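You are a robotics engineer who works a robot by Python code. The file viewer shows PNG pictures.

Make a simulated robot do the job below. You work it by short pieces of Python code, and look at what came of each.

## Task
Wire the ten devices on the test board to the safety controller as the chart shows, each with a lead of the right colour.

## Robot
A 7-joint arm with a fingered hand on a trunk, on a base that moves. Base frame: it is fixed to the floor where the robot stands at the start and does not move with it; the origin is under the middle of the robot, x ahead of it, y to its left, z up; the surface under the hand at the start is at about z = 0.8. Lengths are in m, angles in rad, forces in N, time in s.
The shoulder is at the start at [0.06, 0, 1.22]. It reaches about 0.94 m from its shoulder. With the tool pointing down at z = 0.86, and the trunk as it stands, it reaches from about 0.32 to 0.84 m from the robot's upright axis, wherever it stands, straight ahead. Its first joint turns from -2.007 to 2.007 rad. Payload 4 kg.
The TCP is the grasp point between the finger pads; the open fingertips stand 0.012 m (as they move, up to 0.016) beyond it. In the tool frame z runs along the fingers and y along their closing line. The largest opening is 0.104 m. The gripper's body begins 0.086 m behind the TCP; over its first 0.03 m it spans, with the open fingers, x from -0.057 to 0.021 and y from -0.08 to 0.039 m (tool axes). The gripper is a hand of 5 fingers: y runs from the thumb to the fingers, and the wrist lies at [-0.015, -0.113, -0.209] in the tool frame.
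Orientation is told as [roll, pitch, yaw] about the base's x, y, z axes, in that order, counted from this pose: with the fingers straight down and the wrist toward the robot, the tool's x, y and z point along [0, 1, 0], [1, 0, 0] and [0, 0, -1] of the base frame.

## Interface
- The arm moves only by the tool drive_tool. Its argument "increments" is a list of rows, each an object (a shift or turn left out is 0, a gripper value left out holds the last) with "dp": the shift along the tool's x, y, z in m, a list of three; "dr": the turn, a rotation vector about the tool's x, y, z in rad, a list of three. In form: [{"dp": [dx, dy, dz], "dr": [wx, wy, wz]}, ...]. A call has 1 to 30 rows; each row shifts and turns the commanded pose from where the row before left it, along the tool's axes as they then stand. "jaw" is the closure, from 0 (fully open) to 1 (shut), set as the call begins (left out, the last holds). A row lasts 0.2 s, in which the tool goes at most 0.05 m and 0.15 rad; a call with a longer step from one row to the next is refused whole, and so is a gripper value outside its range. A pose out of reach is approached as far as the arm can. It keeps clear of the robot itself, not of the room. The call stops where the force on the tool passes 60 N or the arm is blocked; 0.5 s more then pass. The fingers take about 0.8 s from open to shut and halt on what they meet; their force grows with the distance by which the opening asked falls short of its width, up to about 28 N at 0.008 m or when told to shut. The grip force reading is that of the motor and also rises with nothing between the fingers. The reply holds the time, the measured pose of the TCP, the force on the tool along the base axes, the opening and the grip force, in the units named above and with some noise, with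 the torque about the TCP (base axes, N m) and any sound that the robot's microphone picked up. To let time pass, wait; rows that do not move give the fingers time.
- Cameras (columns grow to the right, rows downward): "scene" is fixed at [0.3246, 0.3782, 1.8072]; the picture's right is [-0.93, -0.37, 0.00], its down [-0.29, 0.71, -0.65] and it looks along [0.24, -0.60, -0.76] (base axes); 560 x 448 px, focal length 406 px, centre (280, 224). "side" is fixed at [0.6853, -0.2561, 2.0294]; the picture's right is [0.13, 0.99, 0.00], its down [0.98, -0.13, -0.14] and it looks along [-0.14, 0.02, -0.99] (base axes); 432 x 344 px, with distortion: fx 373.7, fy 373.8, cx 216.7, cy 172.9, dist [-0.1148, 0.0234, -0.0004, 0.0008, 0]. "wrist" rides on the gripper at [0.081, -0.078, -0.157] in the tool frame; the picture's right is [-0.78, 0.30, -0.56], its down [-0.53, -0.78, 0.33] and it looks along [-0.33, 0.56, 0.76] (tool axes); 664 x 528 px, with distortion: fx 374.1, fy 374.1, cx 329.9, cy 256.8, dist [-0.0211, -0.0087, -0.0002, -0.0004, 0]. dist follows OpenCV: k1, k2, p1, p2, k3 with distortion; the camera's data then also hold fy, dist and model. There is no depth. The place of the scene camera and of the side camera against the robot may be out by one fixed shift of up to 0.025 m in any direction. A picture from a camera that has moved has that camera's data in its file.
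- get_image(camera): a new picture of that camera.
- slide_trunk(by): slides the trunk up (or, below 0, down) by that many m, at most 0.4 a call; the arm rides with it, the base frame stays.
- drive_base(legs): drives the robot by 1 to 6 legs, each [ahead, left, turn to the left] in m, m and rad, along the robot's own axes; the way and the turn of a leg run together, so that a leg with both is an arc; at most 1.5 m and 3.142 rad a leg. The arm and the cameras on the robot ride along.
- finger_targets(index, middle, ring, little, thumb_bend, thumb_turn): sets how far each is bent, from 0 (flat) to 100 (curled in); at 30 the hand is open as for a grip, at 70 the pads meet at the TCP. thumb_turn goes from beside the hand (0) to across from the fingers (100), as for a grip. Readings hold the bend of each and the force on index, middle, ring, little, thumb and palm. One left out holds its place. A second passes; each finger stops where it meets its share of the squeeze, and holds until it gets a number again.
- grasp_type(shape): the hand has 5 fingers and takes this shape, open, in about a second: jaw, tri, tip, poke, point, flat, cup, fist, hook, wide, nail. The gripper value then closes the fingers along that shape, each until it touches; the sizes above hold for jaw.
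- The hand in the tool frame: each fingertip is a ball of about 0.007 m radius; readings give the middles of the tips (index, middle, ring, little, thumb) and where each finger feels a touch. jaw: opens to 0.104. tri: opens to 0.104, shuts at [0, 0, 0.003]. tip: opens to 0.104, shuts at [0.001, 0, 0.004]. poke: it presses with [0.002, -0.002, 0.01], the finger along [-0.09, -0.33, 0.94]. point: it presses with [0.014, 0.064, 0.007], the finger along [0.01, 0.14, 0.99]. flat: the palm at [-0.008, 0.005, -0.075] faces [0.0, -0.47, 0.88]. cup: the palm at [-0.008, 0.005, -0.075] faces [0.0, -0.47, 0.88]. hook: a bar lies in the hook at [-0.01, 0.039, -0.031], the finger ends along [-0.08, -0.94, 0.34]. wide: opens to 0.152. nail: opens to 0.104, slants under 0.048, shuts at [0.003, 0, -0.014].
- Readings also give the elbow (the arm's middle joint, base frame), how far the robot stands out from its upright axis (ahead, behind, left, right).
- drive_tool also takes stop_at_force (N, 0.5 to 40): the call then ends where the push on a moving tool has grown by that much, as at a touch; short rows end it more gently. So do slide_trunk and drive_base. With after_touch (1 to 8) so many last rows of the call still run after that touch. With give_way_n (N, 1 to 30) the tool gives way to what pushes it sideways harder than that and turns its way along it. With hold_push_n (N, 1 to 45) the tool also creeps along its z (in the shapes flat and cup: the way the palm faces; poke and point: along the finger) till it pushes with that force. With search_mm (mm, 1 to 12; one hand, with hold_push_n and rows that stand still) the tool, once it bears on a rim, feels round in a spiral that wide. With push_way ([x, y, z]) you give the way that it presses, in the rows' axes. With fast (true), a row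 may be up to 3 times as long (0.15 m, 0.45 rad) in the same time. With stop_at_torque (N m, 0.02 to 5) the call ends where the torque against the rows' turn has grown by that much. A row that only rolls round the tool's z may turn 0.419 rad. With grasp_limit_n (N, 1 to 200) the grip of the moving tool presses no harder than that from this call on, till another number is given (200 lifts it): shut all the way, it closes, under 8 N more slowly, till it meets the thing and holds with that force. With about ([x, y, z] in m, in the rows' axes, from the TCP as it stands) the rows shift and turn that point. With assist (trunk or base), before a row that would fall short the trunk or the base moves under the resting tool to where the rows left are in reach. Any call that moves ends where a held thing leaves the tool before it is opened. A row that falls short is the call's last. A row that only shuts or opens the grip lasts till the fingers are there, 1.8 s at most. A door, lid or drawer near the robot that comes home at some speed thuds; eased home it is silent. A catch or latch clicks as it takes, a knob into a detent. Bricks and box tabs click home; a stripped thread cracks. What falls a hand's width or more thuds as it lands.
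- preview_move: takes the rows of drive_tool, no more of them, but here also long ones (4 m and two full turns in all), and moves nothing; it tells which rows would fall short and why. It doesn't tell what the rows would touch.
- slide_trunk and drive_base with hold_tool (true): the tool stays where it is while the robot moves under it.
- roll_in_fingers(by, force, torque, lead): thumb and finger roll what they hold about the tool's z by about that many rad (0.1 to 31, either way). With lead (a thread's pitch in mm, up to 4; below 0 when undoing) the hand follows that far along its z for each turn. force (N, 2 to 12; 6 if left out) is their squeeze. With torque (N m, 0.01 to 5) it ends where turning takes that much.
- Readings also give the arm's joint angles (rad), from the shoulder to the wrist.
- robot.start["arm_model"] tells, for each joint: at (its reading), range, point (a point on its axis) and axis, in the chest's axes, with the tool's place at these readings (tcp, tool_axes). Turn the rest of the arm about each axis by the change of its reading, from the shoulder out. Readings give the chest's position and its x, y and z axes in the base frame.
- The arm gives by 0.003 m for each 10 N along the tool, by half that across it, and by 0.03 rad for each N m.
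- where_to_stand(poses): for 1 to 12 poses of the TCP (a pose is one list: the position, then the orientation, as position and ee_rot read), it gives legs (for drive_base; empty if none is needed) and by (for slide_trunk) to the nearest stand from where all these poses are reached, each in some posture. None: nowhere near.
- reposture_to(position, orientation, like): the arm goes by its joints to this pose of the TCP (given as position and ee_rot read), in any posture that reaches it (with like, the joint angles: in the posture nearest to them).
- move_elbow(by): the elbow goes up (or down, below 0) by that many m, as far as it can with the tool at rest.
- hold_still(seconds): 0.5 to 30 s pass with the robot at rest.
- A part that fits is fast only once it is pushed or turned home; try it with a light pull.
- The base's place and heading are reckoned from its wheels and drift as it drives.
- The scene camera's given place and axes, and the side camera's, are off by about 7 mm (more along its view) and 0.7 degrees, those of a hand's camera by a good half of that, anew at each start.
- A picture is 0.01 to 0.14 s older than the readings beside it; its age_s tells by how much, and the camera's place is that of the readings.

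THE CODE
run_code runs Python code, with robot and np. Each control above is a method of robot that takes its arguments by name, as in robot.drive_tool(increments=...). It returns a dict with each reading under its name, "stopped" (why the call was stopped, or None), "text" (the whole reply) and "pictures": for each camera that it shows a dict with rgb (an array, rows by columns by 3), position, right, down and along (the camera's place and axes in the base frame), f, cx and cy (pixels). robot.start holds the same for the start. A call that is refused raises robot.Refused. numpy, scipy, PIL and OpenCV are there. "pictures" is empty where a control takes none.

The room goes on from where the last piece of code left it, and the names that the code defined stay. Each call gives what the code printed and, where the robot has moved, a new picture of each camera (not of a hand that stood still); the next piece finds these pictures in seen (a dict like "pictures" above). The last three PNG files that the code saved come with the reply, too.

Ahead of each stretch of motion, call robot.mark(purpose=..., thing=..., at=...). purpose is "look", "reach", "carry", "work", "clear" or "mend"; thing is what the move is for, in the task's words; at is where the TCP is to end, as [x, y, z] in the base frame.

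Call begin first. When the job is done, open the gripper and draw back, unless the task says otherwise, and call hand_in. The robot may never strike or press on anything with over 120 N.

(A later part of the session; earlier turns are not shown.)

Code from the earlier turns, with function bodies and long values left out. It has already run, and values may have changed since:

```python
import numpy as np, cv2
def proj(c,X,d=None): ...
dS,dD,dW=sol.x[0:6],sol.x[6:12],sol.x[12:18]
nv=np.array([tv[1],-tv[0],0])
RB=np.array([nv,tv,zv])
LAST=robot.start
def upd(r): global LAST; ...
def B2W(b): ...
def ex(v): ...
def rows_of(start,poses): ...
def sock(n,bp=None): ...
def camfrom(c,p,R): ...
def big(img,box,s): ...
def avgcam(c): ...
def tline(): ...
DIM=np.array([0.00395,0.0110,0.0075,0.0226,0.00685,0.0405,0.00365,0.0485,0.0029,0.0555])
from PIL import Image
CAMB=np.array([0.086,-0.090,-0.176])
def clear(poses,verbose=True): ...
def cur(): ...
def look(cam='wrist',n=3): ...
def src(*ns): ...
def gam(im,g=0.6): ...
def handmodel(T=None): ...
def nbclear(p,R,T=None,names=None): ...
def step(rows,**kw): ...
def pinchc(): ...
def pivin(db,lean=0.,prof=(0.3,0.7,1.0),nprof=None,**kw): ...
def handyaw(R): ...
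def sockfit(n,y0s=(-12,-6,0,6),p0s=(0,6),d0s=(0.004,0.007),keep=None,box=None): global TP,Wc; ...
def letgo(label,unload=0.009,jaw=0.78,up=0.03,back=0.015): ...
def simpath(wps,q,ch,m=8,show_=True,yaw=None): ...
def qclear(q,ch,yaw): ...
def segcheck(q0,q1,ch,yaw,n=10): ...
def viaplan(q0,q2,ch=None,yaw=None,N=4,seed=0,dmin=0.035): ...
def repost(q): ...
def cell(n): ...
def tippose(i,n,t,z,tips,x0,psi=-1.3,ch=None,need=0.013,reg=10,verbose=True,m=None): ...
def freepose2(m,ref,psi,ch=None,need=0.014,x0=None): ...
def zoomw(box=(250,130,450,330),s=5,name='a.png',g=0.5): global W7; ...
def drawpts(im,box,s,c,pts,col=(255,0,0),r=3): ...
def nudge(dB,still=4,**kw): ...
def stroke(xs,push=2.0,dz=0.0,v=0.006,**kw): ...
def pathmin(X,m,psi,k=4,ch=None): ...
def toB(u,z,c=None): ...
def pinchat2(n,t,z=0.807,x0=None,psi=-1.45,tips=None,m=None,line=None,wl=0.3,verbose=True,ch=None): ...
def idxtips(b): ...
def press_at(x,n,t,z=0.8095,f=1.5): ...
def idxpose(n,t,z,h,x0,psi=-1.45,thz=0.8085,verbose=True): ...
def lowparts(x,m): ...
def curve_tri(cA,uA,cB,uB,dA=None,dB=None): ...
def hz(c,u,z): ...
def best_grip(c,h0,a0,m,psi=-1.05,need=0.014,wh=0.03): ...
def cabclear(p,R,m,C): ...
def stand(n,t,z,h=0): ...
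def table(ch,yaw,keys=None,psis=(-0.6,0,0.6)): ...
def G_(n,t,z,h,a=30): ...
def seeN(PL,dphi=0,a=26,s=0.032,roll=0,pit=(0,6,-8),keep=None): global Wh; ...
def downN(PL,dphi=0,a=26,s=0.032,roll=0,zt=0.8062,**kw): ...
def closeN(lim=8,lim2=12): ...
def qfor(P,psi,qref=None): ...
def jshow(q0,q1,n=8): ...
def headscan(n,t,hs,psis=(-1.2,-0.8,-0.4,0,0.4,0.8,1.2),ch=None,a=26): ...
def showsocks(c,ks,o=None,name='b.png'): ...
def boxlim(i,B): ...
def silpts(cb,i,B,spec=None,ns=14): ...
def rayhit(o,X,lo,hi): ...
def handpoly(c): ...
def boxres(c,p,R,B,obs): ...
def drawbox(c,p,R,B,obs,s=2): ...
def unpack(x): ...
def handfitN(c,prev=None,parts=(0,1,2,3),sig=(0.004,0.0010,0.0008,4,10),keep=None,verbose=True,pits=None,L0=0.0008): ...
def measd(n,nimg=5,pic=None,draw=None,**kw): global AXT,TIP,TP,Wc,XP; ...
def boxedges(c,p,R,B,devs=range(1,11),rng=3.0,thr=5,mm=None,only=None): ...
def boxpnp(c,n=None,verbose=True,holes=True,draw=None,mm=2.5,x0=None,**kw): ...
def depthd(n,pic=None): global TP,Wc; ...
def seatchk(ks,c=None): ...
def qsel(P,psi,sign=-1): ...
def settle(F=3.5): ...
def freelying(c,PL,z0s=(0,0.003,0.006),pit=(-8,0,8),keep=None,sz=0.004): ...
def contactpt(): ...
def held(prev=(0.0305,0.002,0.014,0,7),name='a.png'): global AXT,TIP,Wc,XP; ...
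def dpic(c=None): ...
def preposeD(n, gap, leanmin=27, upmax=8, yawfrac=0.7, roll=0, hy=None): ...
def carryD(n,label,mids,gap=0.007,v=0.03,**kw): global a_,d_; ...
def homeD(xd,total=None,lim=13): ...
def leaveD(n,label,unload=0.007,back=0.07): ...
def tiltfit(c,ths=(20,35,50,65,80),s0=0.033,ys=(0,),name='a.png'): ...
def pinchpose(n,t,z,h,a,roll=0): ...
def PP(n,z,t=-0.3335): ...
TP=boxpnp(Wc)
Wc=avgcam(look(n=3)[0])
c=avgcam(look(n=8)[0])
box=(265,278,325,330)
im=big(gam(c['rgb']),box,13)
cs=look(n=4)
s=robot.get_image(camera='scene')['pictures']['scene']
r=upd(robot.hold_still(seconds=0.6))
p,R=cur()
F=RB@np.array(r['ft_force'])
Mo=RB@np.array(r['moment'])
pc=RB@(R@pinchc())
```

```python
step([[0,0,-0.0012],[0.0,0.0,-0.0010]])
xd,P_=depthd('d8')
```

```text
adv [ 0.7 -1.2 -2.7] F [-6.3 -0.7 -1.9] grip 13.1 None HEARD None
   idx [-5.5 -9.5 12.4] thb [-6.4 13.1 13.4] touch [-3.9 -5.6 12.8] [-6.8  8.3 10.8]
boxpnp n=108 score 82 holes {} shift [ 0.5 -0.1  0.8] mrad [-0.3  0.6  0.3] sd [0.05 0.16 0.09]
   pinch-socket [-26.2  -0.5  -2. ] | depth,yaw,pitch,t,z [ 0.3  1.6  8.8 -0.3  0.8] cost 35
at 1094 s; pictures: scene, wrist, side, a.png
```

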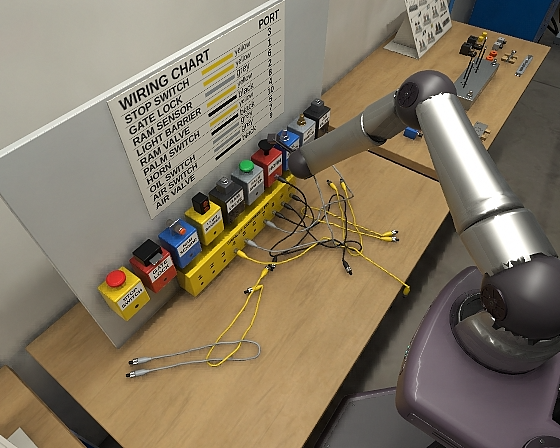

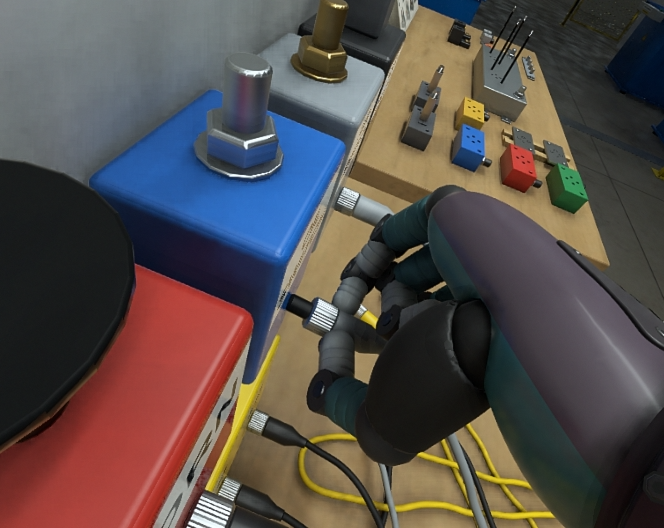

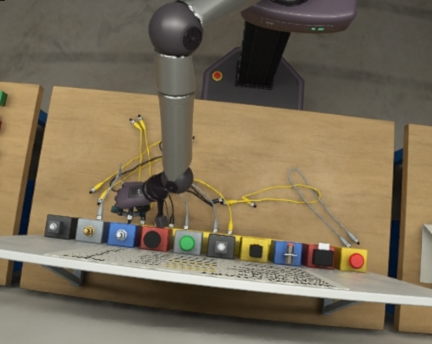

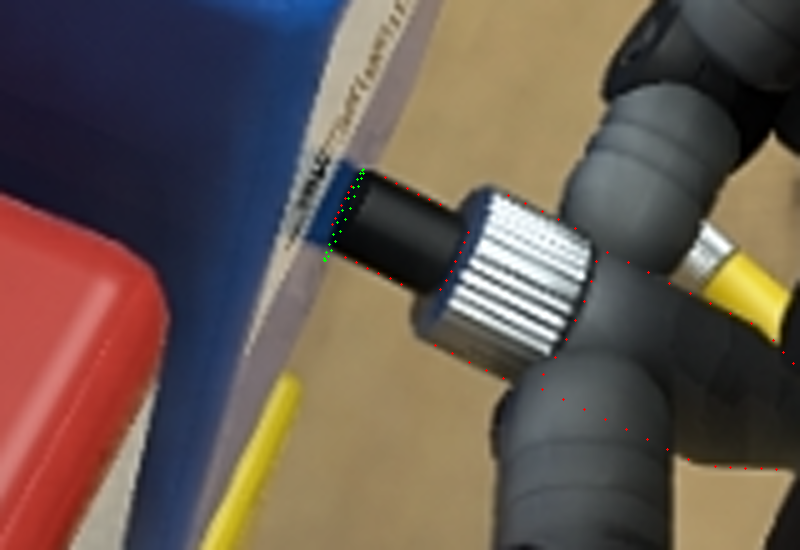

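```python
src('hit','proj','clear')
c=Wc; cc=camfrom(c,*TP)
im=c['rgb'].copy()
for z,col in ((1.085,(255,0,0)),(1.095,(0,255,0)),(1.105,(0,0,255))):
    for a in np.linspace(0,2*np.pi,90):
        P=B2W([0.77+0.02*np.cos(a),-0.2475+0.02*np.sin(a),z]); u=proj(cc,P,dW)
        if 0<u[0]<664 and 0<u[1]<528: cv2.circle(im,(int(u[0]),int(u[1])),1,col,-1)
Image.fromarray(im).save('a.png')
p,R=cur(); pc=pinchc()
for dl in (0,-5,-8):
    S=R@ex(np.array([0,np.radians(dl),0])); Pf=sock('d8')-nv*0.013
    print(dl,'clear',round(clear([(Pf-S@pc,S)],False),4),(RB@(Pf-S@pc+S@CAMB)).round(3),nbclear(Pf-S@pc,S))
```

```text
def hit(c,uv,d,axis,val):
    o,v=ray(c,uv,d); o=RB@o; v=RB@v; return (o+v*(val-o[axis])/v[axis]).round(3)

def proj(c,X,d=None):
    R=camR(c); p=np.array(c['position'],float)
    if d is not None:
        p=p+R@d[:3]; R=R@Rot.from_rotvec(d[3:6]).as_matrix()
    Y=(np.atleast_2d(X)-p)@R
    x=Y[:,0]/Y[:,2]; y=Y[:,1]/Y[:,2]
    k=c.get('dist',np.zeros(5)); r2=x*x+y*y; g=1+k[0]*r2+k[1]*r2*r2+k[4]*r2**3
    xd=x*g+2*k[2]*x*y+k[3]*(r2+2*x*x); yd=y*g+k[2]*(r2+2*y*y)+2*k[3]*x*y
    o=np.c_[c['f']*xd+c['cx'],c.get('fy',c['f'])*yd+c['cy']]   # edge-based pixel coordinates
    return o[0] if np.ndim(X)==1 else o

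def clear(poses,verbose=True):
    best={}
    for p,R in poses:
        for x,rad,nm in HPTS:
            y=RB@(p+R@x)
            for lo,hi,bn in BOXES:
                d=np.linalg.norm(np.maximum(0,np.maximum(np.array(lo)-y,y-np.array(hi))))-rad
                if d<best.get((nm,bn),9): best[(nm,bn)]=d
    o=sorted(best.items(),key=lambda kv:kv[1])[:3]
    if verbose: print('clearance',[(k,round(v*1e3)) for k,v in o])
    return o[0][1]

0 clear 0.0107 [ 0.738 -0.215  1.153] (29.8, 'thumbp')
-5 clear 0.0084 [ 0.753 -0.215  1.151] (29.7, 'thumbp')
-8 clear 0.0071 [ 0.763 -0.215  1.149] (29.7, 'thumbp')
at 1094 s; pictures: a.png
```

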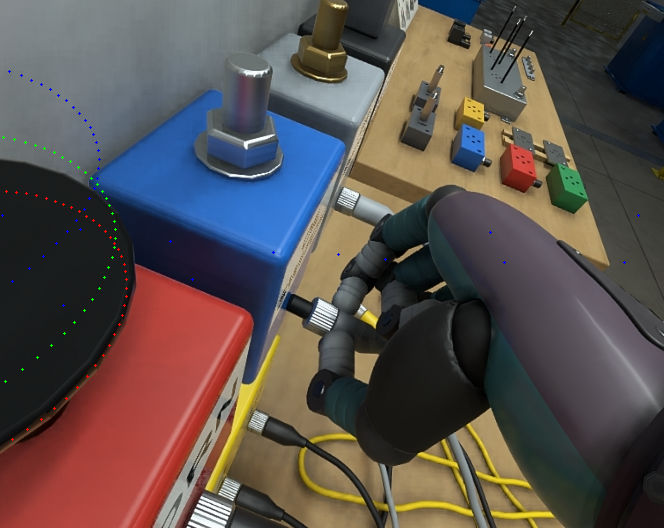

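```python
robot.mark(purpose='mend',thing='grey lead plug into OIL SWITCH',at=[float(x) for x in cur()[0]-nv*0.005])
pivin([-0.0052,0.0002,0.0010],lean=-5,prof=(0.15,0.55,1.0,1.0),nprof=(0.5,0.85,1.0,1.0),jaw=1.0,grasp_limit_n=20)
XP=np.array([0.027,0.001,0.014,-1,20])
d_,a_=measd('d8',nimg=5)
```

```text
pinch adv [-2.8  2.   3.7] F [-1.9 -0.2 -1.1] grip 10.6 None HEARD None cam -0.016 (29.7, 'thumbp')
   idx [-3.7 -9.2 14.2] thb [-4.7 12.6 14.8] touch [-3.2 -5.3 15. ] [-3.1  8.9 12.4]
hand: s,L,U,yaw,pitch [26.8  2.9 13.9 -2.9 28.8] sd [0.1 0.3 0.6 0.4 0.8] spread [0.2 0.5 1.1 1.7 3.2] 7 finger mid [-4.2  1.7 14.5] cost 40
boxpnp n=67 score 51 holes {} shift [ 1.3  0.2 -0.4] mrad [-0.7 -3.9 -0.7] sd [0.07 0.15 0.09]
socket - tip [ 0.6 -2.8 -7.2] yaw/pitch [ 1.3 14.2] hand yaw 1.4 lean 18.1 cam -0.017
at 1095 s; pictures: scene, wrist, side, a.png
```

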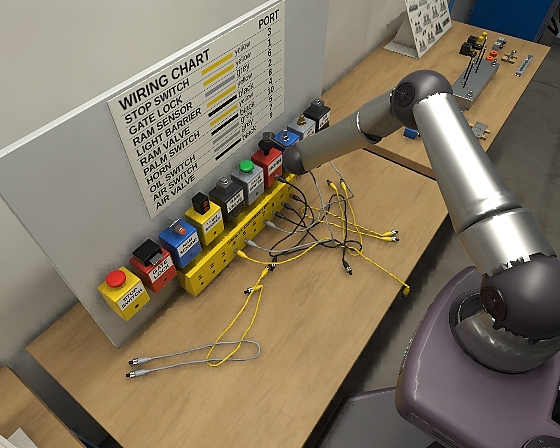

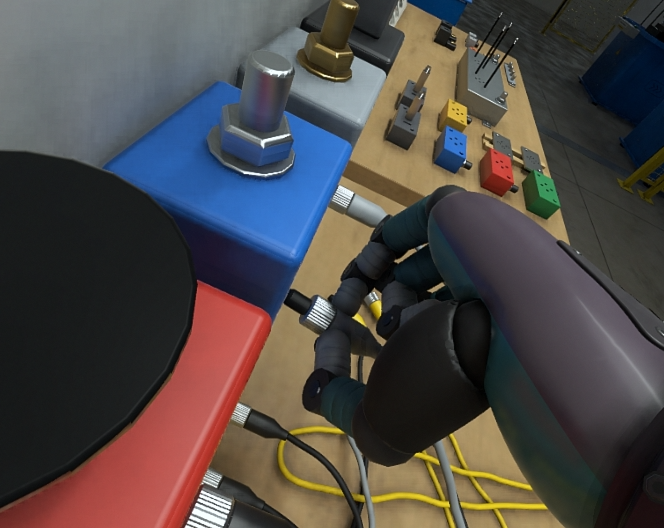

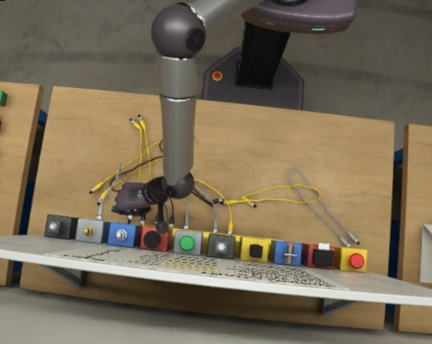

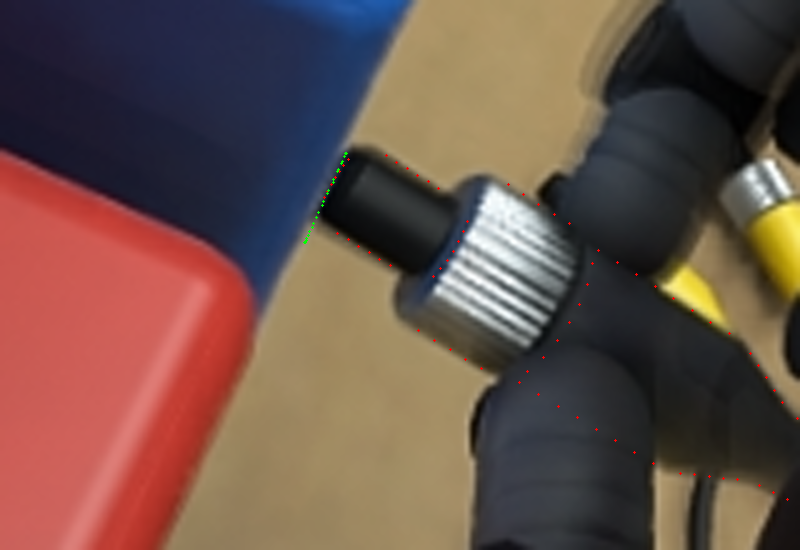

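```python
d_,a_=measd('d8',nimg=6)
r=robot.get_image(camera='wrist'); print(RB@np.array(r['ft_force']),r['grip_force'],r['time'])
Image.fromarray(big(gam(Wc['rgb']),(250,230,470,470),4)).save('b.png')
```

```text
hand: s,L,U,yaw,pitch [27.3  2.3 12.6 -5.4 25.5] sd [0.1 0.2 0.5 0.3 0.7] spread [0.  0.1 0.1 0.1 0. ] 2 finger mid [-4.2  1.7 14.5] cost 41
boxpnp n=67 score 49 holes {} shift [ 1.2  0.2 -0.6] mrad [-0.7 -4.7 -0.8] sd [0.07 0.15 0.09]
socket - tip [ 0.4 -0.6 -4.7] yaw/pitch [-1.5 11.5] hand yaw 1.4 lean 18.1 cam -0.017
Traceback (most recent call last):
  File "code561", line 2, in <module>
    r=robot.get_image(camera='wrist'); print(RB@np.array(r['ft_force']),r['grip_force'],r['time'])
                                                         ~^^^^^^^^^^^^
KeyError: 'ft_force'
at 1096 s; pictures: a.png
```

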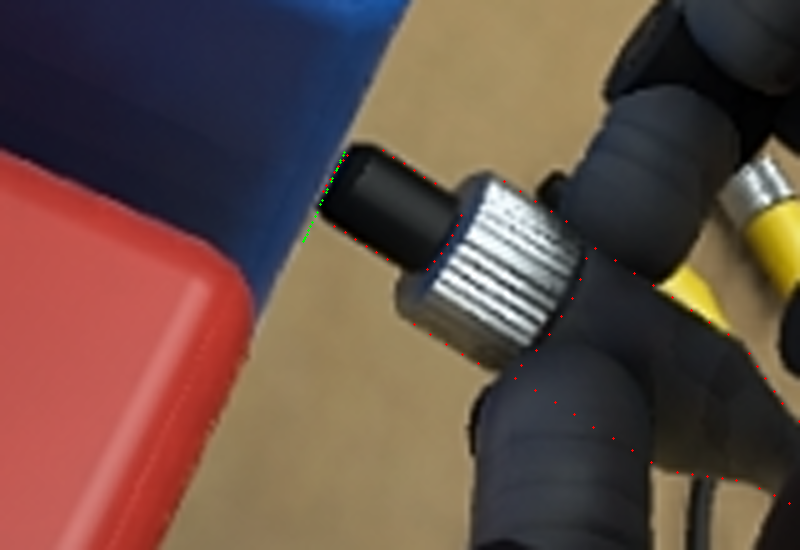

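```python
p,R=cur(); pc=pinchc(); P0=p+R@pc; ps=[]
for dn,dz,dl in ((0.002,0.0005,0),(0.002,0.003,2.5),(0.002,0.006,5.5),(0.002,0.0085,8),(0.002,0.0085,8),(0.0,0.0085,8),(-0.003,0.007,8),(-0.004,0.003,8),(-0.004,0.001,8)):
    S=R@ex(np.array([0,np.radians(dl),0])); ps.append((P0+B2W([dn,-0.0005,dz])-S@pc,S))
r=upd(robot.drive_tool(increments=rows_of((p,R),ps))); print((RB@np.array(r['ft_force'])).round(1),r['grip_force'],r['stopped']); tline()
XP=np.array([0.027,0.0015,0.014,-2,10])
d_,a_=measd('d8',nimg=5)
```

```text
[-0.3 -0.2 -0.7] 9.4 None
   idx [-4.4 -9.2 12.4] thb [-5.1 12.8 14.9] touch [-3.3 -6.4 13.5] [-3.4  8.2 10.7]
hand: s,L,U,yaw,pitch [27.2  2.8 13.4 -3.  23.9] sd [0.1 0.2 0.4 0.3 0.6] spread [0.  0.  0.1 0.  0.1] 7 finger mid [-4.8  1.8 13.7] cost 26
boxpnp n=116 score 98 holes {} shift [ 0.4 -0.4 -0. ] mrad [0.2 1.8 1.5] sd [0.05 0.13 0.1 ]
socket - tip [ 5.7 -2.4 -9.6] yaw/pitch [ 1.8 16.8] hand yaw 1.7 lean 25.6 cam 0.012
at 1099 s; pictures: scene, wrist, side, a.png
```

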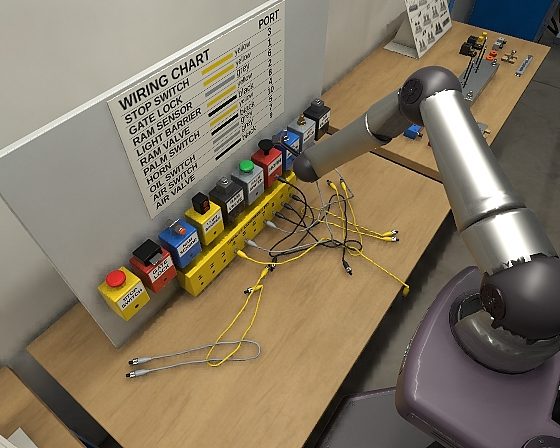

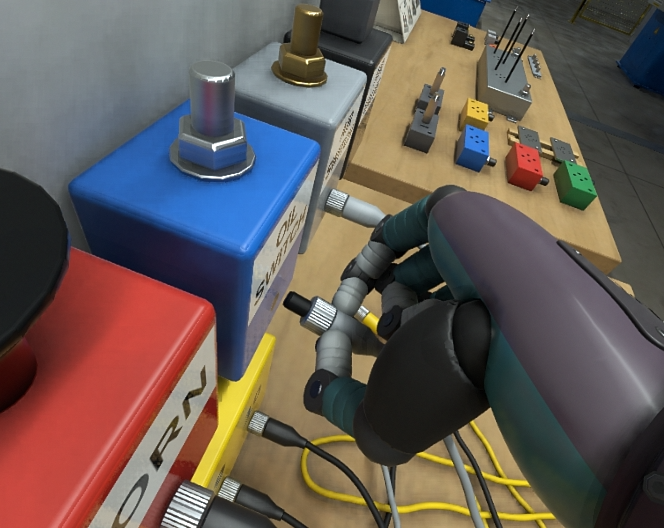

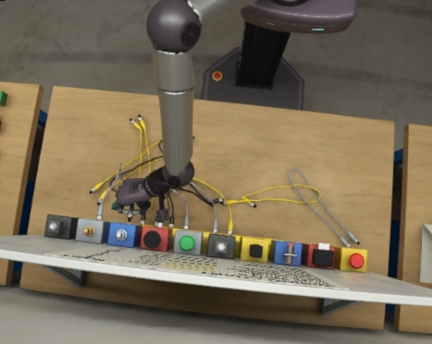

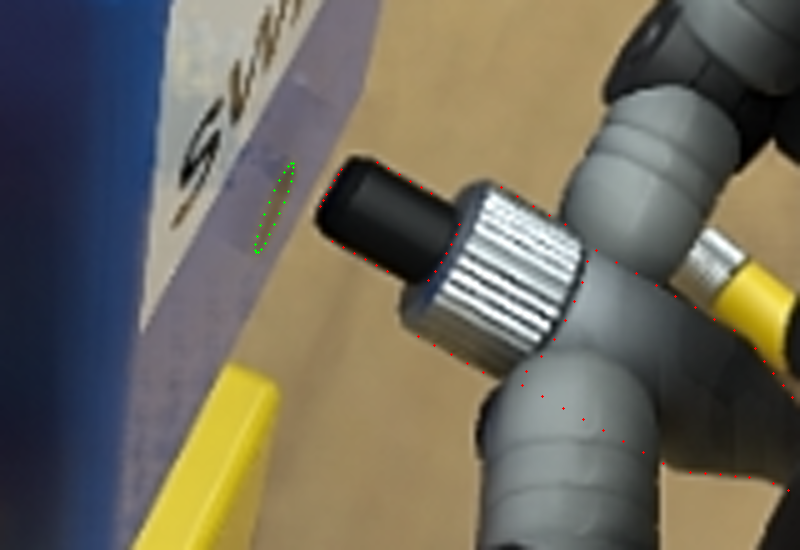

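```python
pivin([0.0022,-0.0018,-0.0100+0.0016],lean=-3.5,prof=(0.3,0.65,0.9,1.0,1.0,1.0),nprof=(0.1,0.4,0.7,1.0,1.0,1.0),jaw=1.0,grasp_limit_n=13)
XP[4]=24
res=[]
for i in range(2):
    d_,a_=measd('d8',nimg=5); res.append(d_)
```

```text
pinch adv [ 1.8 -2.  -8.7] F [-0.3 -0.1  0.3] grip 5.6 None HEARD None cam -0.000 (31.9, 'thumbp')
   idx [-4.  -9.8 11.5] thb [-5.1 12.8 14.9] touch [-3.7 -5.5 11.8] [-3.1  7.9 11.1]
hand: s,L,U,yaw,pitch [26.9  2.7 13.6 -1.5 24. ] sd [0.1 0.2 0.4 0.3 0.6] spread [0. 0. 0. 0. 0.] 2 finger mid [-4.6  1.5 13.2] cost 31
boxpnp n=111 score 89 holes {} shift [0.9 0.2 0.7] mrad [ 0.7 -0.1  0.8] sd [0.05 0.14 0.09]
socket - tip [ 3.7 -0.9  0.2] yaw/pitch [ 2.7 13.4] hand yaw 1.8 lean 22.1 cam -0.000
hand: s,L,U,yaw,pitch [26.9  2.7 13.6 -1.5 24. ] sd [0.1 0.2 0.4 0.3 0.6] spread [0. 0. 0. 0. 0.] 2 finger mid [-4.6  1.5 13.2] cost 30
boxpnp n=111 score 89 holes {} shift [0.9 0.2 0.7] mrad [ 0.7 -0.1  0.8] sd [0.05 0.14 0.09]
socket - tip [ 3.7 -0.9  0.1] yaw/pitch [ 2.7 13.4] hand yaw 1.8 lean 22.1 cam -0.001
at 1100 s; pictures: scene, wrist, side, a.png
```

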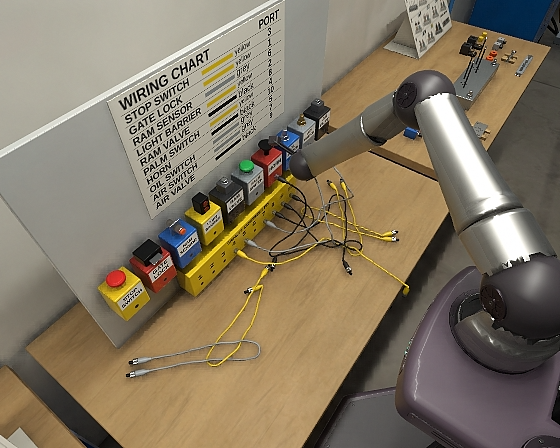

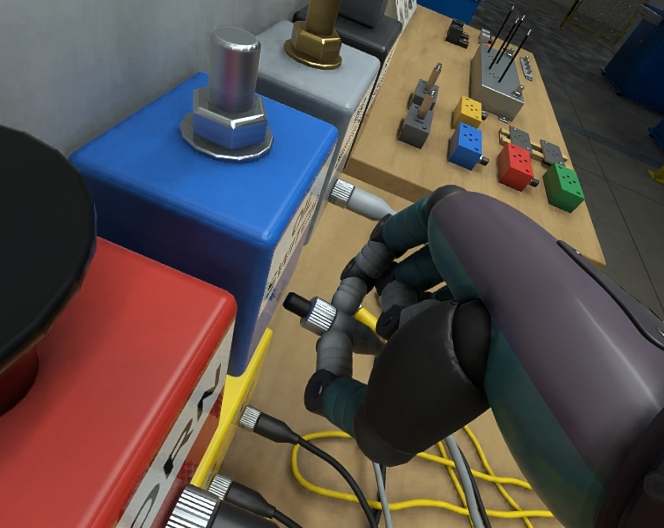

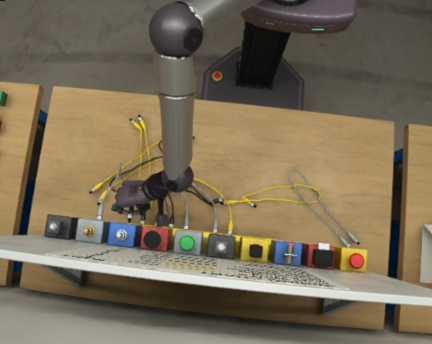

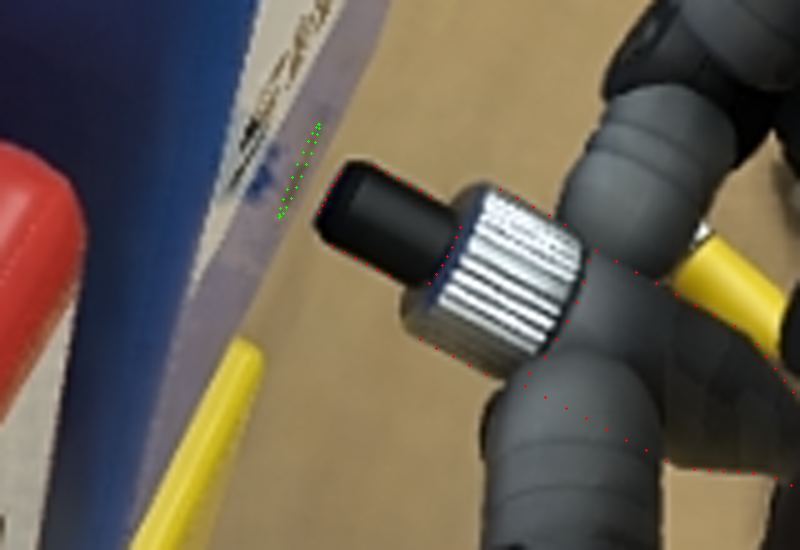

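```python
robot.mark(purpose='work',thing='grey lead plug into OIL SWITCH',at=[float(x) for x in cur()[0]+nv*0.016])
step([[0.0018,-0.0005,0.0001],[0.0016,-0.0001,0.0],[0.0013,0,0],[0.0013,0,0.0002]])
xd,P_=depthd('d8')
```

```text
adv [ 4.  -1.2  0.6] F [-4.7 -0.7 -1.1] grip 12.8 None HEARD None
   idx [-4.3 -9.9 12.7] thb [-6.4 14.  13.6] touch [-3.4 -6.4 13.1] [-2.1  7.5 10.6]
boxpnp n=110 score 85 holes {} shift [0.6 0.  0.6] mrad [-1.5 -0.9  1.4] sd [0.05 0.13 0.08]
   pinch-socket [-26.5  -2.4  -6.3] | depth,yaw,pitch,t,z [-2.1  6.3 15.9  0.   0. ] cost 14
at 1102 s; pictures: scene, wrist, side, a.png
```

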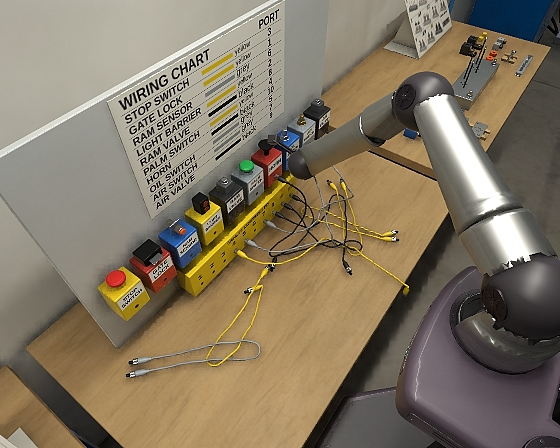

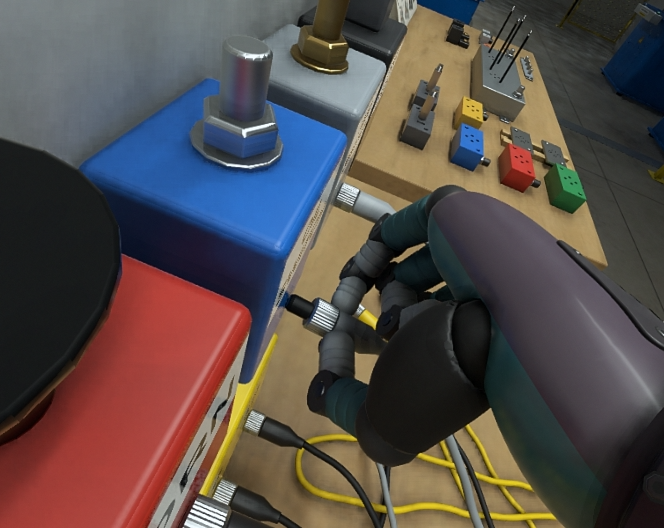

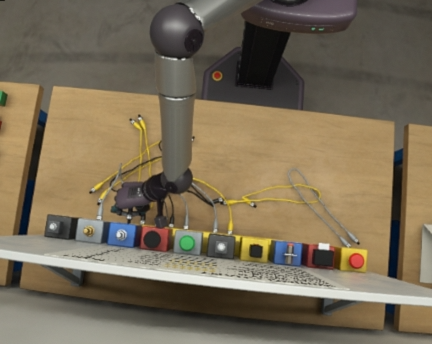

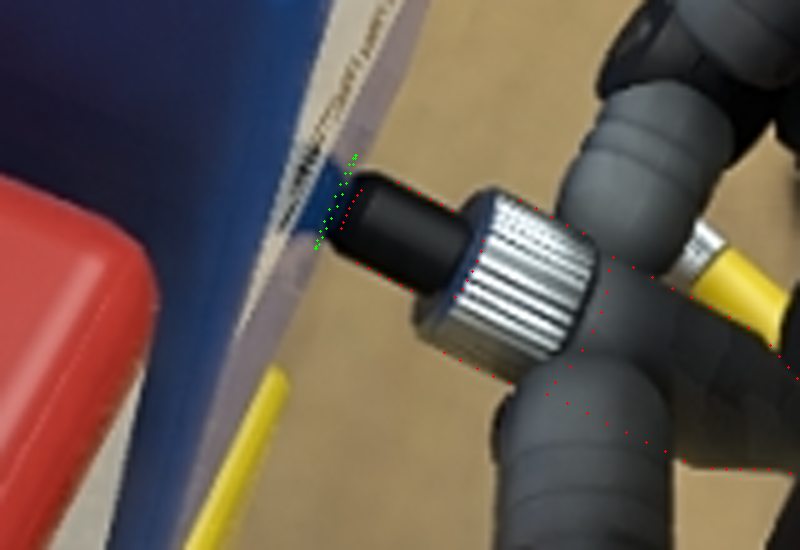

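```python
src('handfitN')
d_,a_=measd('d8',nimg=6)
Image.fromarray(big(gam(Wc['rgb']),(265,278,345,345),10)).save('b.png')
```

```text
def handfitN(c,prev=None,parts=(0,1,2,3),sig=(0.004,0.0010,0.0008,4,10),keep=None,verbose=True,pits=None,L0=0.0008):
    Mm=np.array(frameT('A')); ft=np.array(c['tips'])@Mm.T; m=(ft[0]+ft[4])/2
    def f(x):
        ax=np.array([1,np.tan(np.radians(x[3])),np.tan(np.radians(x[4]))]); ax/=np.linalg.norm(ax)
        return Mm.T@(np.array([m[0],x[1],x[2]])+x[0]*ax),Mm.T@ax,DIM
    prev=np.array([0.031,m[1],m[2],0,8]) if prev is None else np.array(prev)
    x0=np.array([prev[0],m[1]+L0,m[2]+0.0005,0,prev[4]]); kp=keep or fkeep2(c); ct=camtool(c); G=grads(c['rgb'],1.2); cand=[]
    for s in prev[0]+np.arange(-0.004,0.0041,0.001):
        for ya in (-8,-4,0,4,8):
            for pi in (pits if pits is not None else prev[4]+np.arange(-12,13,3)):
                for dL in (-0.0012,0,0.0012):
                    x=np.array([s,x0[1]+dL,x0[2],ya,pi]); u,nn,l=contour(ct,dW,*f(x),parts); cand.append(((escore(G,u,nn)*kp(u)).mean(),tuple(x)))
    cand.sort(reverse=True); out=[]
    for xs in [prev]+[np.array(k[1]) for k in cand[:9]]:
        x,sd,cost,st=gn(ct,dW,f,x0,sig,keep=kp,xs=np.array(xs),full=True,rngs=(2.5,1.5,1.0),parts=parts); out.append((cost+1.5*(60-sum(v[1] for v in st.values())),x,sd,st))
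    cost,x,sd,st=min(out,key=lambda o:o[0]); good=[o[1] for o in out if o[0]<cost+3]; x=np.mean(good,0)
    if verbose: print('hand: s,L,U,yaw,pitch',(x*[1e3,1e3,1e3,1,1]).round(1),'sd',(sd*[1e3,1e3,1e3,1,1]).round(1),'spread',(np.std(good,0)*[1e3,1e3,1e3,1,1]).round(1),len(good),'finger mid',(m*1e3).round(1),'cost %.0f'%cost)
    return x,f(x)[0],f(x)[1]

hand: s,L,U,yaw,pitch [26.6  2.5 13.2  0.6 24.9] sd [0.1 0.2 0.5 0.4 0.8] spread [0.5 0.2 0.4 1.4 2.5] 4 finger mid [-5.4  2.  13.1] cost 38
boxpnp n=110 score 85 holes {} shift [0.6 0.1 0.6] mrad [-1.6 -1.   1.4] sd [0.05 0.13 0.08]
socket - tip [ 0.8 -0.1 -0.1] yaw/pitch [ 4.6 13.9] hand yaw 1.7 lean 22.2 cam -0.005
at 1102 s; pictures: a.png, b.png
```

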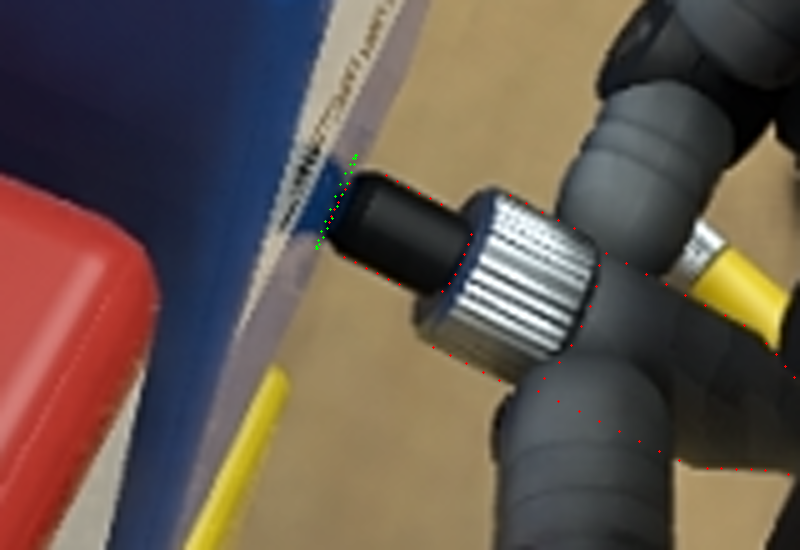

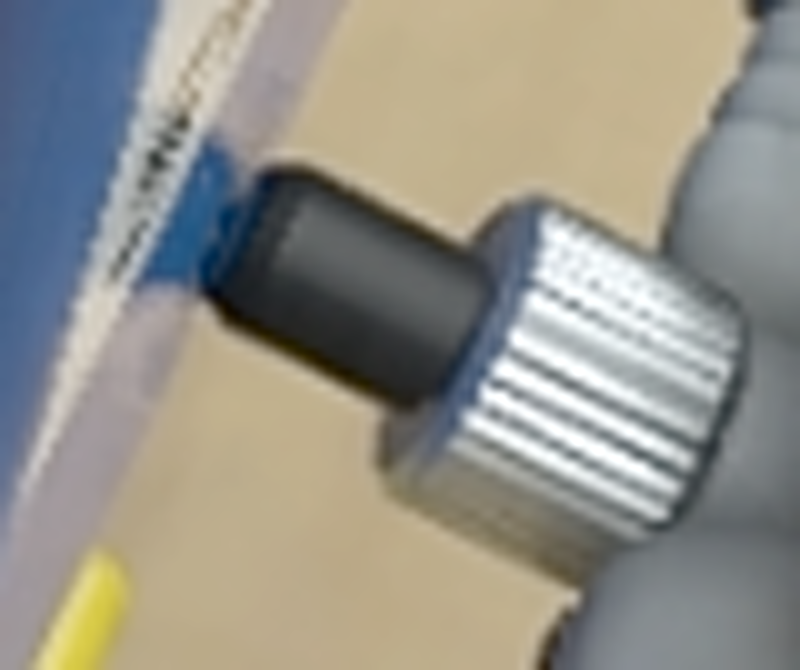

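```python
step([[-0.0022,0.0003,0.0002],[-0.0008,0.0006,0.0008],[0,0.0002,0.0003],[0.0015,0,0],[0.0015,0,0.0002],[0.001,0,0.0002]])
xd,P_=depthd('d8')
Image.fromarray(big(gam(Wc['rgb']),(265,278,345,345),10)).save('b.png')
```

```text
adv [ 2.4  1.7 -0.6] F [-3.8 -0.1 -1.1] grip 12.8 None HEARD None
   idx [-4.8 -9.6 12.2] thb [-6.4 14.  13.6] touch [-4.7 -5.7 12.6] [-5.5  7.1  8. ]
boxpnp n=110 score 83 holes {} shift [0.5 0.1 0.7] mrad [-0.3  1.4 -1.7] sd [0.05 0.14 0.08]
   pinch-socket [-24.1  -0.6  -5.4] | depth,yaw,pitch,t,z [ 0.1  4.9 16.9  0.3 -0. ] cost 26
at 1103 s; pictures: scene, wrist, side, a.png, b.png
```

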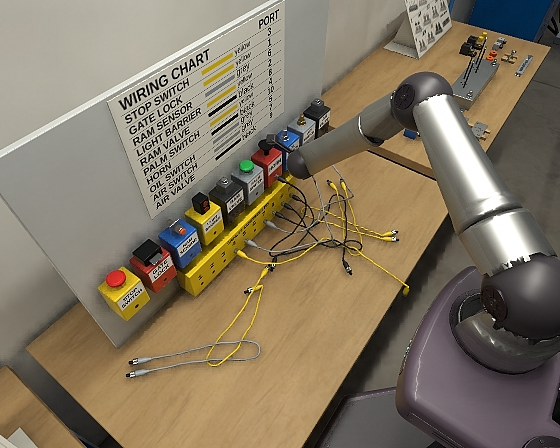

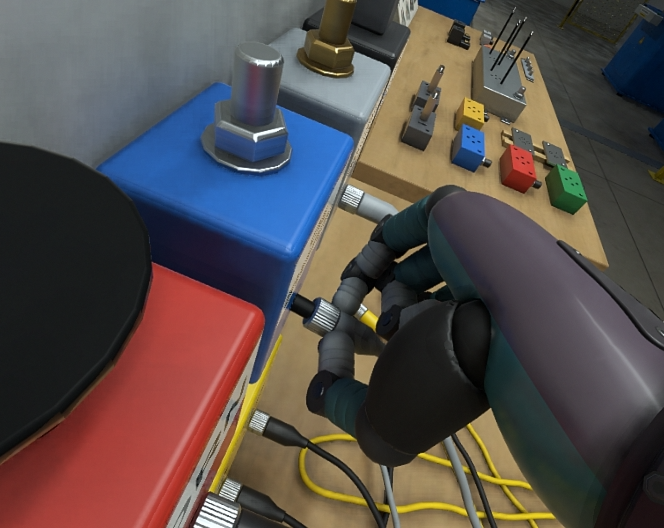

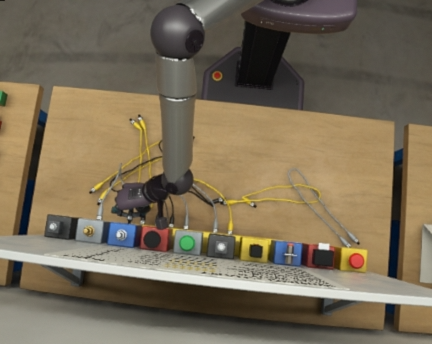

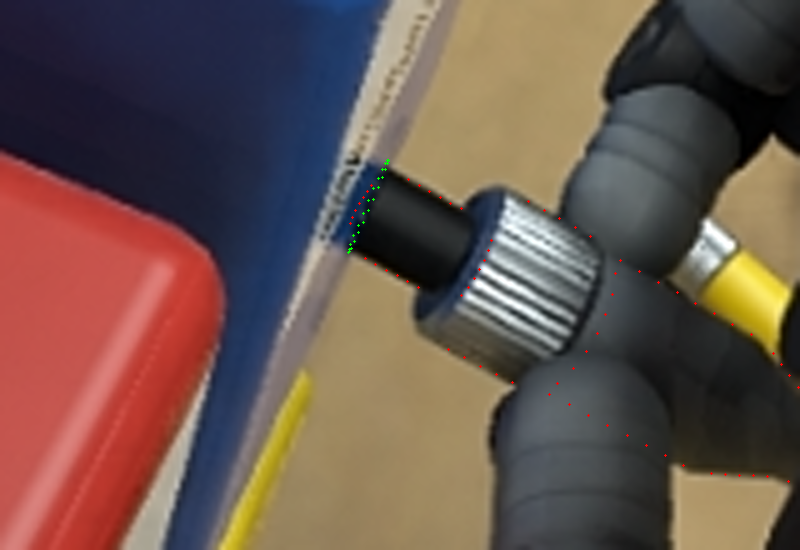

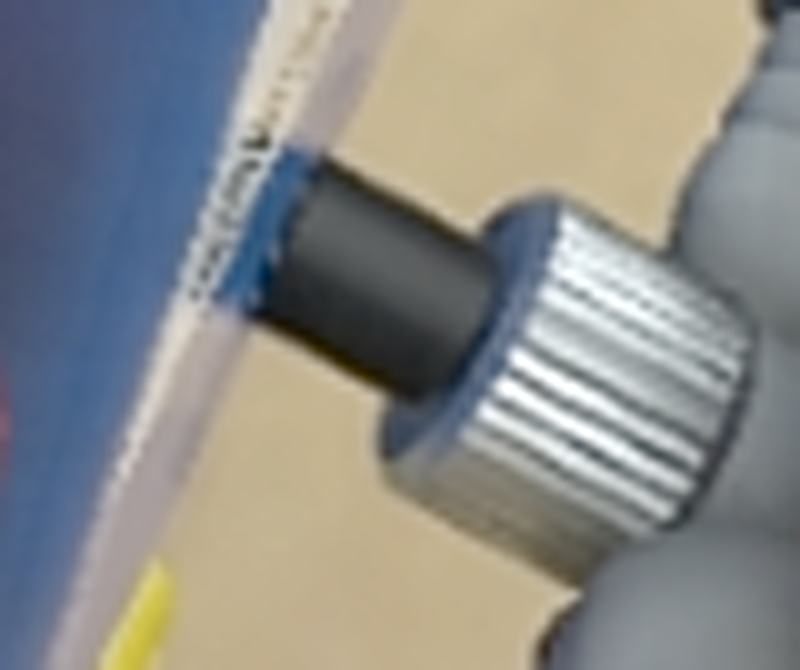

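```python
pivin([0.0035,0.0005,0.0052],lean=0,prof=(0.25,0.55,0.85,1.0),nprof=(0.1,0.3,0.62,1.0))
xd,P_=depthd('d8')
```

```text
pinch adv [2.4 0.1 5.3] F [-5.5  0.8 -4.2] grip 13.0 None HEARD None cam -0.009 (30.2, 'thumbp')
   idx [-4.8 -9.6 12.2] thb [-7.3 13.6 13. ] touch [-3.7 -6.1 11.7] [-2.9  8.5  9.9]
boxpnp n=110 score 82 holes {} shift [-0.4  0.2  0.1] mrad [0.1 1.1 0.2] sd [0.05 0.14 0.09]
   pinch-socket [-23.2  -0.8  -2.5] | depth,yaw,pitch,t,z [ 2.8  2.8  9.2  0.1 -0. ] cost 46
at 1105 s; pictures: scene, wrist, side, a.png
```

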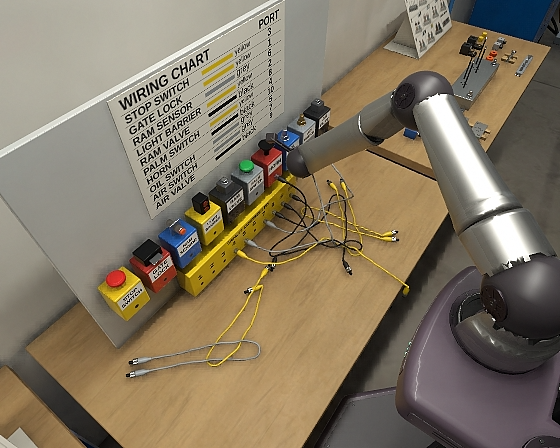

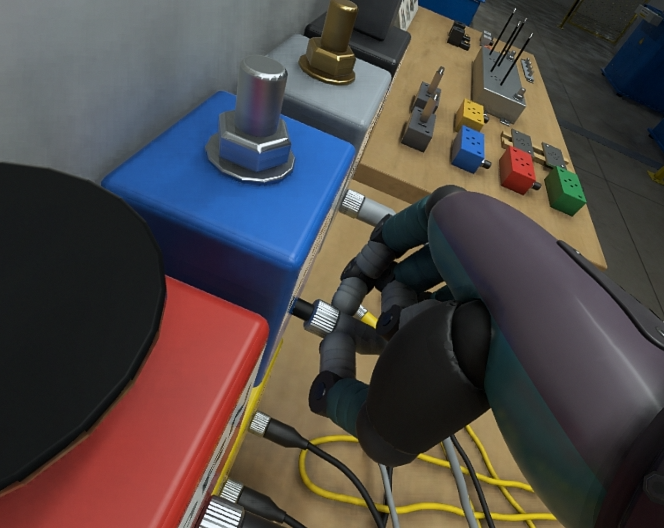

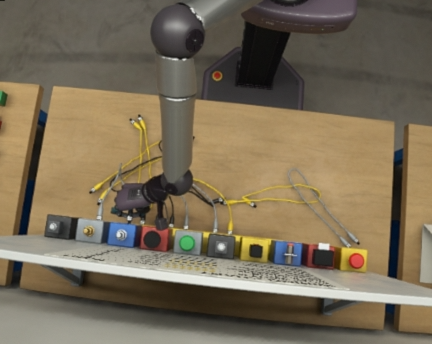

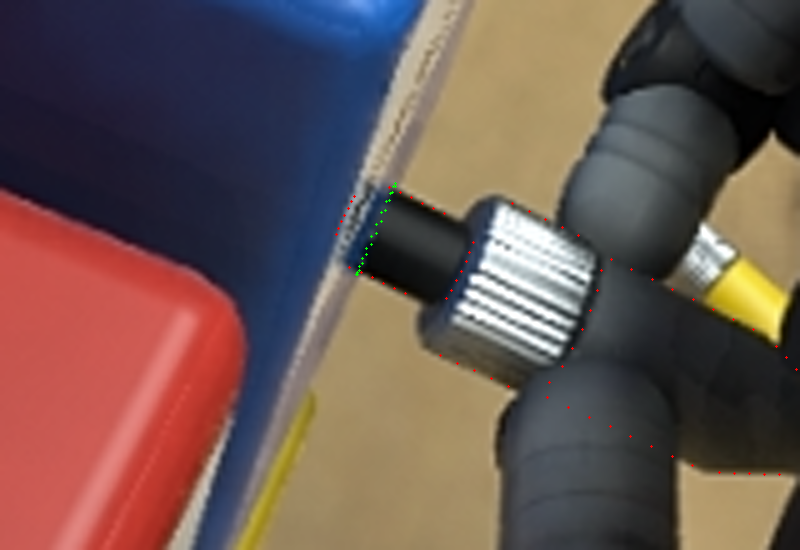

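```python
pivin([0.002,0.0003,0.0025],lean=-6,prof=(0.25,0.55,0.85,1.0),nprof=(0.0,0.2,0.55,1.0))
xd,P_=depthd('d8'); print(LAST['finger forces'])
```

```text
pinch adv [2.8 1.3 2.9] F [-5.8 -0.1 -3.1] grip 13.5 None HEARD None cam -0.031 (29.3, 'thumbp')
   idx [-4.8 -9.6 12.2] thb [-7.3 13.6 13. ] touch [-4.2 -6.3 11.8] [-2.7  7.6  9.2]
boxpnp n=65 score 58 holes {} shift [-0.9 -0.5  0.1] mrad [-0.2 -1.1 -0.5] sd [0.26 0.23 0.23]
   pinch-socket [-21.1   0.2   0.9] | depth,yaw,pitch,t,z [ 6.2  1.5  1.7  0.1 -0.5] cost 63
[11.3, 0.0, 0.0, 0.0, 14.4, 0.0]
at 1106 s; pictures: scene, wrist, side, a.png
```

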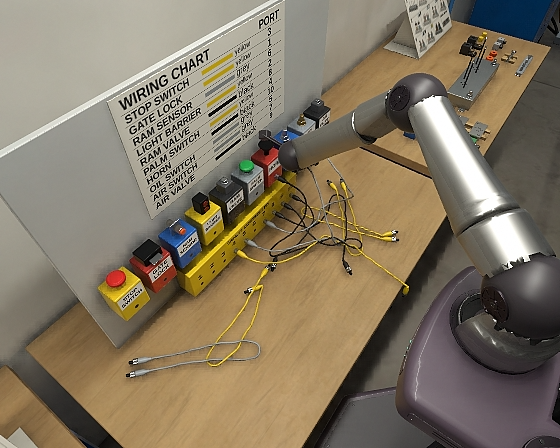

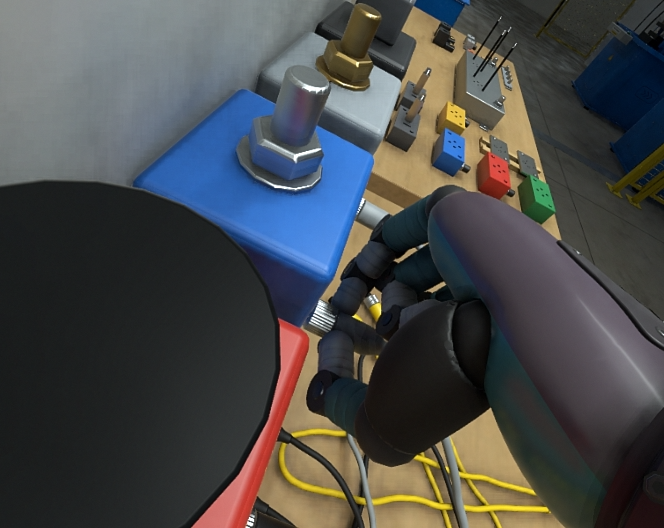

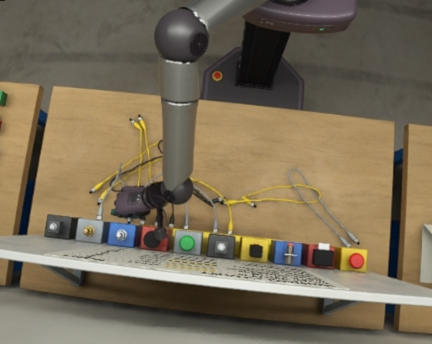

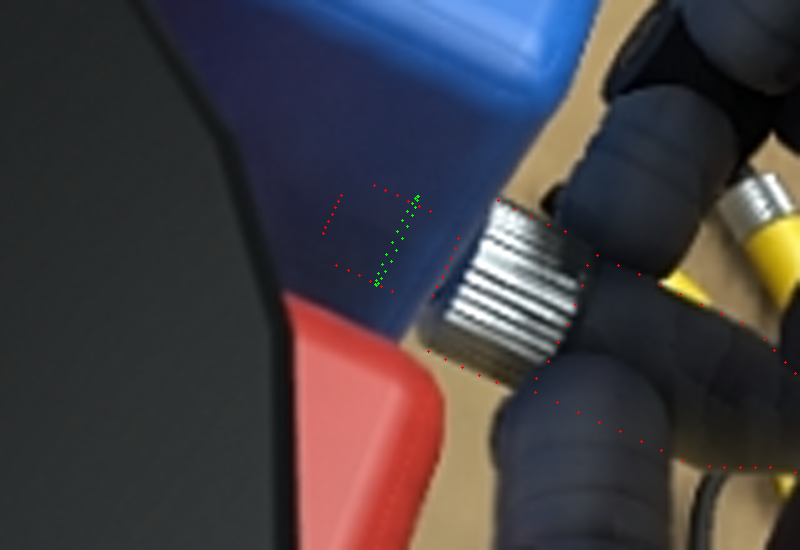

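```python
xd2=xd.copy(); xd2[0]=0.006; xd2[1]=0; xd2[2]=-1.5
r=homeD(xd2)
```

```text
push 10.9 mm, t 0.0 z -0.6
adv [8.3 1.2 0.4] F [-13.    1.4  -1.9] grip 13.2 None HEARD snap
   idx [-4.8 -9.6 12.2] thb [-7.3 13.6 13. ] touch [-4.3 -6.7 11.3] [-2.5  8.1 10.5]
[11.9, 0.0, 0.1, 0.0, 16.0, 0.0]
at 1108 s; pictures: scene, wrist, side, a.png
```

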